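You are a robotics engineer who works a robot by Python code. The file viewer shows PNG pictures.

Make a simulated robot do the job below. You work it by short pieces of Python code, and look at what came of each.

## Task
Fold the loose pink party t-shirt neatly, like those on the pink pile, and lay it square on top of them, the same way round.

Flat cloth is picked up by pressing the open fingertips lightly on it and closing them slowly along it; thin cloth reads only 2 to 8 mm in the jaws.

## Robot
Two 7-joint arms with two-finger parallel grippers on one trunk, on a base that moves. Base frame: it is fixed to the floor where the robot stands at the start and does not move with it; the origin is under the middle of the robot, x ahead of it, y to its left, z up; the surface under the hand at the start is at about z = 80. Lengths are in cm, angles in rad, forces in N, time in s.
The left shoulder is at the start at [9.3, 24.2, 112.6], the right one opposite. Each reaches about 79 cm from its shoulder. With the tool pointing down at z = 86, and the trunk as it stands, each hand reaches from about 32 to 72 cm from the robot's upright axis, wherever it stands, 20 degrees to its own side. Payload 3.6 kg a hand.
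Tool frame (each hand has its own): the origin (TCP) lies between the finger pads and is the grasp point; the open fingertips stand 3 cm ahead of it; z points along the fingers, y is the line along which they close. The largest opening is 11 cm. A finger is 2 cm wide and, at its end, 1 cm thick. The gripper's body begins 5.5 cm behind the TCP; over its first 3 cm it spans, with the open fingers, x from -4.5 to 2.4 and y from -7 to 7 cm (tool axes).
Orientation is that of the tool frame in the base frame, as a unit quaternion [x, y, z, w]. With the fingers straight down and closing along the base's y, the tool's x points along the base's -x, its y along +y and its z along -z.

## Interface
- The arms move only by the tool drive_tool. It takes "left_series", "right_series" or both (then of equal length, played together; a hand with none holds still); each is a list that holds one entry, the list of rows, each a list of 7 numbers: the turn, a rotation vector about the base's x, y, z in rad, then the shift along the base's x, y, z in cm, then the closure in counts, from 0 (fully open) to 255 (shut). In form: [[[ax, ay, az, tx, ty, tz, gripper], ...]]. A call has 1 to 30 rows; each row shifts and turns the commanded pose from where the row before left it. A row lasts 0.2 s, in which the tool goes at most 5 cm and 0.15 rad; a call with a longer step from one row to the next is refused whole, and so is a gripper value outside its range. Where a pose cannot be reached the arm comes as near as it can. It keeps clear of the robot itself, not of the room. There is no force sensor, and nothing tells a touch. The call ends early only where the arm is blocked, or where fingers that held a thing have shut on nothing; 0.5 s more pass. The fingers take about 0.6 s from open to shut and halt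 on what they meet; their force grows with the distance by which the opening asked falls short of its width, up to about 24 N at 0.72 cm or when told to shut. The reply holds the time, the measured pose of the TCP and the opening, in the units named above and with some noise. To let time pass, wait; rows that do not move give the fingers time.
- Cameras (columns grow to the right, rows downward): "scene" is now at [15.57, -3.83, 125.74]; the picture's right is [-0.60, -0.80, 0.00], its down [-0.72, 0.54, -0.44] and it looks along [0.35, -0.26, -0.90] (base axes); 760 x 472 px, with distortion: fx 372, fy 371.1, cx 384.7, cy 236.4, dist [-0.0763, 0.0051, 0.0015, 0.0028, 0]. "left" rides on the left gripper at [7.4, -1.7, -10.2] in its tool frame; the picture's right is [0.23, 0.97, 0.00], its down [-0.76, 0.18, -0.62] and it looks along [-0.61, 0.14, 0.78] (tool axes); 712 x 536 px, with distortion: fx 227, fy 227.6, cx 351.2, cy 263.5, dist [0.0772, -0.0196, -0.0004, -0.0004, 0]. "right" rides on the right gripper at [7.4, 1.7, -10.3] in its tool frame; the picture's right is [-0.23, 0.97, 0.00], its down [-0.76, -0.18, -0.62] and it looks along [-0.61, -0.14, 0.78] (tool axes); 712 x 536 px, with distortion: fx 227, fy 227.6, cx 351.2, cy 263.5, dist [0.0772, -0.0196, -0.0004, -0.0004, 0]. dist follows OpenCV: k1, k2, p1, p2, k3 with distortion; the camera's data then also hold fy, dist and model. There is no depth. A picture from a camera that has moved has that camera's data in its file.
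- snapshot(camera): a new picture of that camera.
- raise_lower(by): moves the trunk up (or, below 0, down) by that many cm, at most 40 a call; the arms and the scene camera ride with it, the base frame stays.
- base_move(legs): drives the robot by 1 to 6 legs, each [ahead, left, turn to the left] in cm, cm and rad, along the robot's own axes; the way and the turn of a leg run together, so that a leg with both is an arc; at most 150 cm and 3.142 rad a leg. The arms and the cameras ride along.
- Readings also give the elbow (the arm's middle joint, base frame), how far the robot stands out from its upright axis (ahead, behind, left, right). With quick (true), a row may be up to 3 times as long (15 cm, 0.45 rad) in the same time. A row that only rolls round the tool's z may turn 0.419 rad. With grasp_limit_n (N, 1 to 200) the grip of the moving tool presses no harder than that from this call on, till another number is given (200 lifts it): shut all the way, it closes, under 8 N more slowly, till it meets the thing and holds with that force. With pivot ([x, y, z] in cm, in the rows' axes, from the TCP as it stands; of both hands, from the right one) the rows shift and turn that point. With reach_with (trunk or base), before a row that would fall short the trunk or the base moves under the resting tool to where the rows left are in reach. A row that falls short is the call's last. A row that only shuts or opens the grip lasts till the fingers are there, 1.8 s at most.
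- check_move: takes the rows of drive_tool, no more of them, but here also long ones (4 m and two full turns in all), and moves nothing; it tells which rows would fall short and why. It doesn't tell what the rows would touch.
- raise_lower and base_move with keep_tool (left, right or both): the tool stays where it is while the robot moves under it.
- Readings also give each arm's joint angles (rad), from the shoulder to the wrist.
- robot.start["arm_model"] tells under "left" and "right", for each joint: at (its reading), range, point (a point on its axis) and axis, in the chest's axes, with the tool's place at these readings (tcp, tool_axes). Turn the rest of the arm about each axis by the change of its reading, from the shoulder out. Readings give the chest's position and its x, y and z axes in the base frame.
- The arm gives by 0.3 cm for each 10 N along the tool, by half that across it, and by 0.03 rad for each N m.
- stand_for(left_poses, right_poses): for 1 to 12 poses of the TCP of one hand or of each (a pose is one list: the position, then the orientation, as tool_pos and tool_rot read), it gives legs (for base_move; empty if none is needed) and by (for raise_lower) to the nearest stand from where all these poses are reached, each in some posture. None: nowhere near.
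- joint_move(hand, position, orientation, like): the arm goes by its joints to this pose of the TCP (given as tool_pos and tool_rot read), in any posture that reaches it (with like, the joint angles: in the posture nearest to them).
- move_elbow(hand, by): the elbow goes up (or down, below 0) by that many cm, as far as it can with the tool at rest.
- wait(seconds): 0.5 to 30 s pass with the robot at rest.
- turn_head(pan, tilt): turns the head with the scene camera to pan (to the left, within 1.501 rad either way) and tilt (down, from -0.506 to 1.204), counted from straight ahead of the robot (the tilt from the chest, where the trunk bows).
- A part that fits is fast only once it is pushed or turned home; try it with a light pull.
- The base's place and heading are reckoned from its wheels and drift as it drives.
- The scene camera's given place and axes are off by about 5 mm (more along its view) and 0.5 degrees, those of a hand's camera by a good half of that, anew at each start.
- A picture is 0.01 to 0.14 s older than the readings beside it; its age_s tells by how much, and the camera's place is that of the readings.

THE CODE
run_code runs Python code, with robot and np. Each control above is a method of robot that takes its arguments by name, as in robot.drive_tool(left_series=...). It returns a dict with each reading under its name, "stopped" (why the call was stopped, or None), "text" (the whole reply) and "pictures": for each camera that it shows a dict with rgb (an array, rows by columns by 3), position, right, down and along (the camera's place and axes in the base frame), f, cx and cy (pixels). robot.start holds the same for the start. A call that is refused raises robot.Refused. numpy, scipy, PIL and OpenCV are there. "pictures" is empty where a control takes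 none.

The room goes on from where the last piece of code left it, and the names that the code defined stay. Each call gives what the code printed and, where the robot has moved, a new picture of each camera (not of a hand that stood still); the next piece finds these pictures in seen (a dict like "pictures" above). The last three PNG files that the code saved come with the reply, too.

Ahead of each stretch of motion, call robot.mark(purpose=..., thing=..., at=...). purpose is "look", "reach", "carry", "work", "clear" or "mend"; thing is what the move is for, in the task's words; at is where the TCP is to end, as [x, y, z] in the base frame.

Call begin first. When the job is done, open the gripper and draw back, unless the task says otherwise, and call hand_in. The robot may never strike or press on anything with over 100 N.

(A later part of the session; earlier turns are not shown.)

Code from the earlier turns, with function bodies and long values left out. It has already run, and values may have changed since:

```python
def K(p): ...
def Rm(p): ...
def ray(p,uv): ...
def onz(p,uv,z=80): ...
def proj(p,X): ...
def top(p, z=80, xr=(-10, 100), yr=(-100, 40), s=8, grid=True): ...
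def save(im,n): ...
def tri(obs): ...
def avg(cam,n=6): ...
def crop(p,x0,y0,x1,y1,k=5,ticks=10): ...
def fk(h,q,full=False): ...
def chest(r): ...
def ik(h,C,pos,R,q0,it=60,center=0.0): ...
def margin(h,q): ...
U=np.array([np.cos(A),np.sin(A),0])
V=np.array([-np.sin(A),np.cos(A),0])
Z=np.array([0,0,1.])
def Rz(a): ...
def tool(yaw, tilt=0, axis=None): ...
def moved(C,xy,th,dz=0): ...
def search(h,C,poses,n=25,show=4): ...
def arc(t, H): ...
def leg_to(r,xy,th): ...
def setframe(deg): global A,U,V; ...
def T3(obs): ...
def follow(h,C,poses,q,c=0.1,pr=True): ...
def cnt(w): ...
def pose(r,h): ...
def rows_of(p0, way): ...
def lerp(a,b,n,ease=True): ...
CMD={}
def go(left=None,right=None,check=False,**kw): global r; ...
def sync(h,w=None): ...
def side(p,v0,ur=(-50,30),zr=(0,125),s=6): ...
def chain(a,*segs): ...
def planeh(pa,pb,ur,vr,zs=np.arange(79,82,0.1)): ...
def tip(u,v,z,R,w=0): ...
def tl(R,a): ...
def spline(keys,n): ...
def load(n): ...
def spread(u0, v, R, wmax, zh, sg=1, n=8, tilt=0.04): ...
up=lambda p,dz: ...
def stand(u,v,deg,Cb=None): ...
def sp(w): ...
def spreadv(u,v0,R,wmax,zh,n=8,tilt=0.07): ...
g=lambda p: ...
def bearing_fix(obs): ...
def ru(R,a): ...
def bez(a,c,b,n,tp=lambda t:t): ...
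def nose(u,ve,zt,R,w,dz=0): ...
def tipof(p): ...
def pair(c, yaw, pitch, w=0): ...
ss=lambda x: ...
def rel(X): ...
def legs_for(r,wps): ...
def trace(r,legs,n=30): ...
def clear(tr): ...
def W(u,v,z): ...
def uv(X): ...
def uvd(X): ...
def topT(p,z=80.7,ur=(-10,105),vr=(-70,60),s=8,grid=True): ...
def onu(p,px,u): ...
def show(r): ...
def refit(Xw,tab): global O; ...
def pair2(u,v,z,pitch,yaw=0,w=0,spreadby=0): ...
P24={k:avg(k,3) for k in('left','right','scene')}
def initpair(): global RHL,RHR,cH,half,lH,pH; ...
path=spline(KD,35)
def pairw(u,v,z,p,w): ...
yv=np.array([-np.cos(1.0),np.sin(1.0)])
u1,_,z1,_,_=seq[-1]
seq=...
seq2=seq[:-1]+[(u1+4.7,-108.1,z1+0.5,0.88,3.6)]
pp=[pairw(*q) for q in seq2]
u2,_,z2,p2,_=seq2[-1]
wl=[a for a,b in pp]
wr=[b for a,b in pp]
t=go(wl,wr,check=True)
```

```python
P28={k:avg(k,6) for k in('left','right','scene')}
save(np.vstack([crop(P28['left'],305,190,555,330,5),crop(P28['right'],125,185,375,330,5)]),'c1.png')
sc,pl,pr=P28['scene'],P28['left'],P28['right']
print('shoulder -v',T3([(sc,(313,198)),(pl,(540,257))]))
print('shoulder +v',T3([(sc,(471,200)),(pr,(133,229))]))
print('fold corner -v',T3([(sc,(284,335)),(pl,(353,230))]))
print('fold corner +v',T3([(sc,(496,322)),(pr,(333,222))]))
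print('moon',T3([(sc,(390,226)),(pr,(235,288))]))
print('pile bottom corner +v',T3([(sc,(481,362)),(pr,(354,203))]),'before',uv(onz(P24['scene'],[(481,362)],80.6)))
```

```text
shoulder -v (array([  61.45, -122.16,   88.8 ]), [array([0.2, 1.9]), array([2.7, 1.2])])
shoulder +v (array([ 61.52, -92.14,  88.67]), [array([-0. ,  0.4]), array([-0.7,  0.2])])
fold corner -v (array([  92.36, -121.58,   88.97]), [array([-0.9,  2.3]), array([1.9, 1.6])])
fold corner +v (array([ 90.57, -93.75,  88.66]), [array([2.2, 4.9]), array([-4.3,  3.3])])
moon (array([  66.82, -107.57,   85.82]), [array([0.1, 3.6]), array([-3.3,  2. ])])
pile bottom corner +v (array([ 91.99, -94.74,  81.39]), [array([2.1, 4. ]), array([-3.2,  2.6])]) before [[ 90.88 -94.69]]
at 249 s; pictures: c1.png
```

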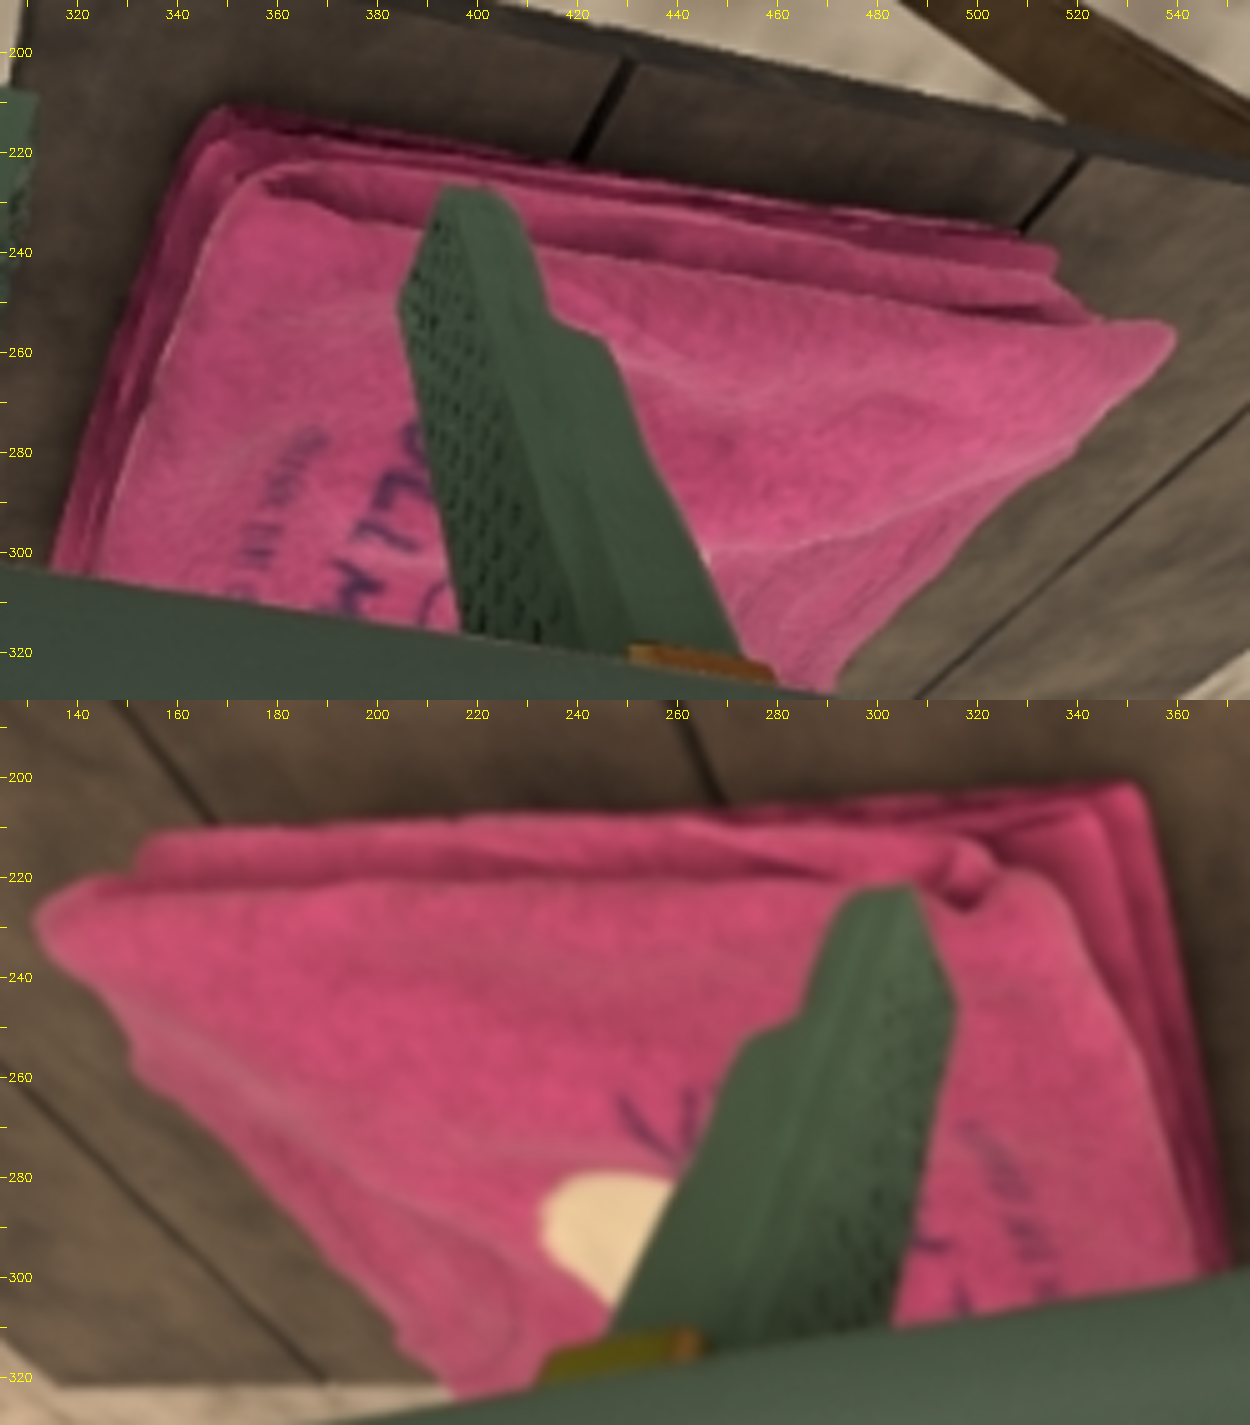

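```python
robot.mark(purpose="clear",thing="folded pink t-shirt",at=W(117,-128,103).tolist())
wl=lerp(CMD['left'],(CMD['left'][0]-V*1.5+Z*0.5,CMD['left'][1],11),3); wr=lerp(CMD['right'],(CMD['right'][0]+U*0.5,CMD['right'][1],11),3)
go(wl,wr)
r=robot.base_move(legs=[[-20,0,0]]); show(r)
P29=avg('scene',4); save(crop(P29,290,130,620,300,4),'c1.png')
```

```text
t 249.6 stopped None
  left tip [  96.34 -129.78  100.  ] z-axis [-0.16  0.01 -0.99] w 10.96 elbow [ 108. -156.  112.] q [ 1.66  0.91 -1.1   2.24  2.5  -2.37  0.68]
  right tip [ 96.8  -88.11  99.54] z-axis [-0.16  0.01 -0.99] w 10.99 elbow [108. -62. 112.] q [ 1.69  0.89 -1.14  2.26  2.48 -2.36  0.6 ]
  base [ 139.09 -108.91] 179.8 chest z 113.02
t 251.3 stopped None
  left tip [ 115.73 -129.75   99.93] z-axis [-0.16  0.01 -0.99] w 10.96 elbow [ 128. -156.  112.] q [ 1.66  0.9  -1.1   2.24  2.5  -2.37  0.68]
  right tip [116.35 -88.13  99.49] z-axis [-0.16  0.01 -0.99] w 10.99 elbow [128. -62. 112.] q [ 1.69  0.89 -1.14  2.26  2.48 -2.36  0.6 ]
  base [ 158.98 -108.7 ] 179.7 chest z 112.99
at 251 s; pictures: scene, right, left, c1.png
```

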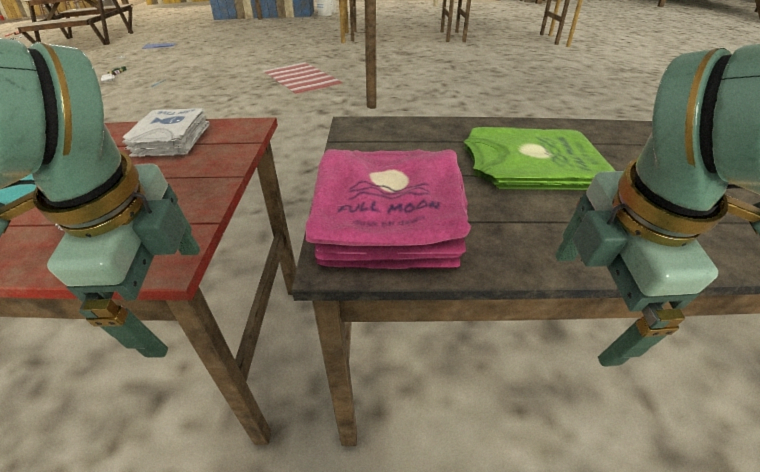

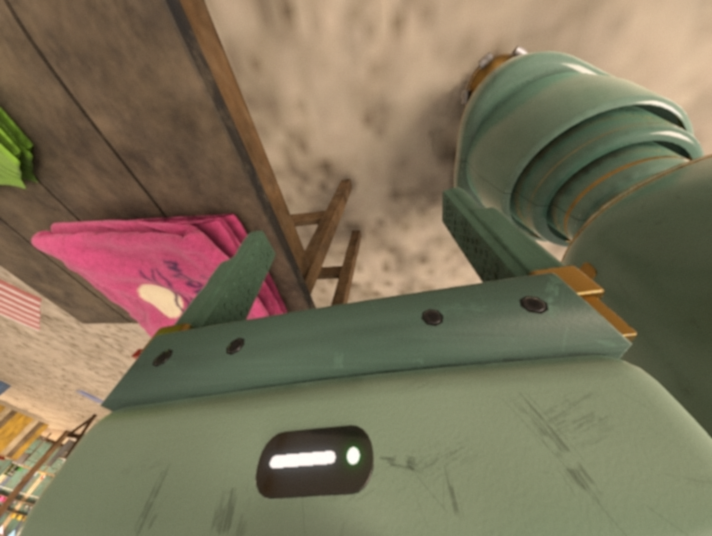

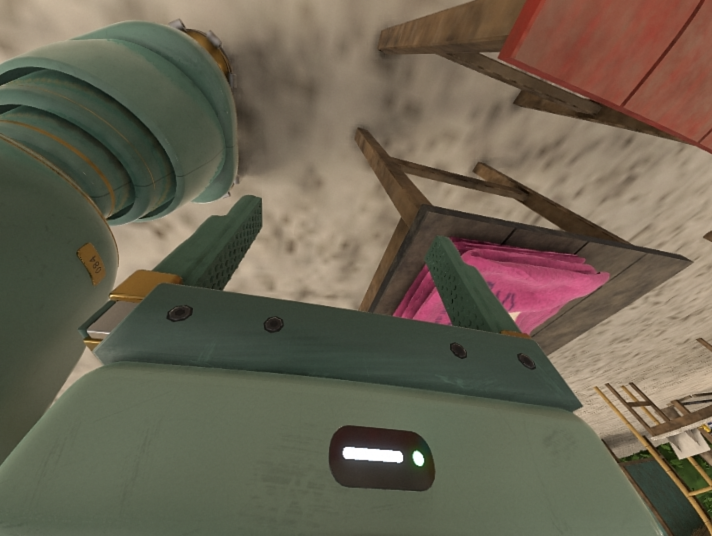

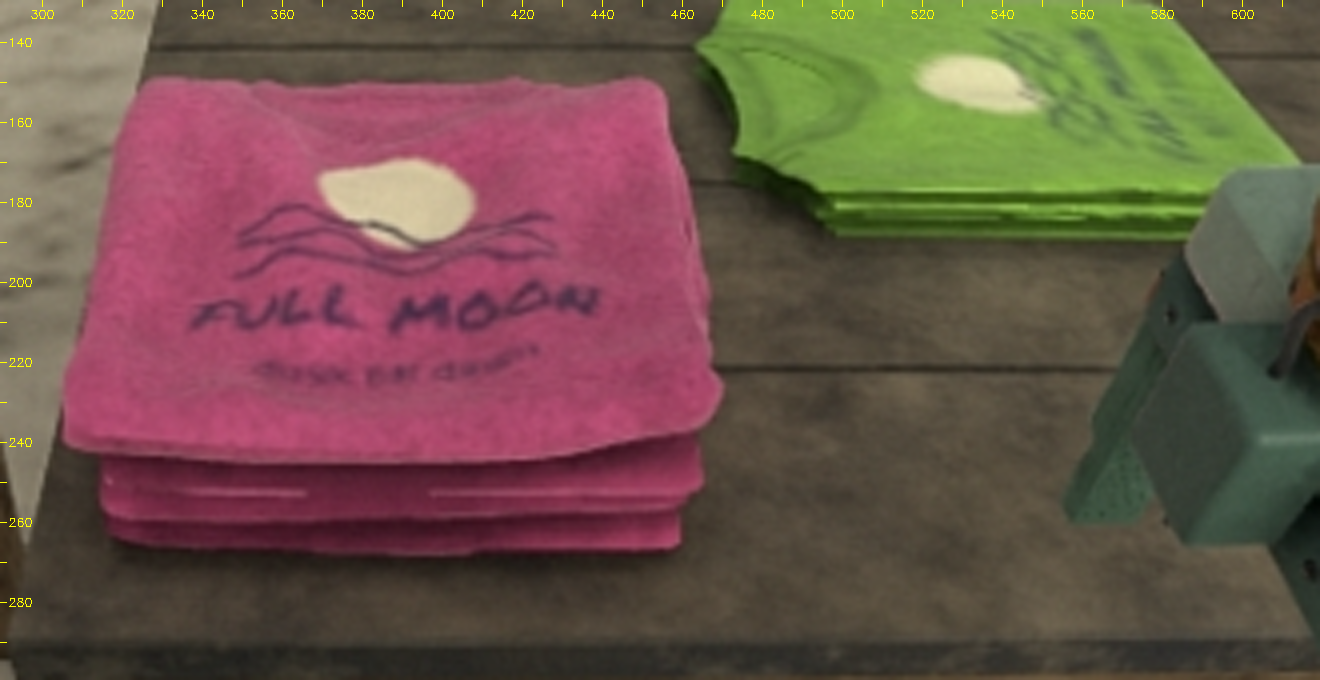

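Request:
hand_in()

```text
Handed in.
```

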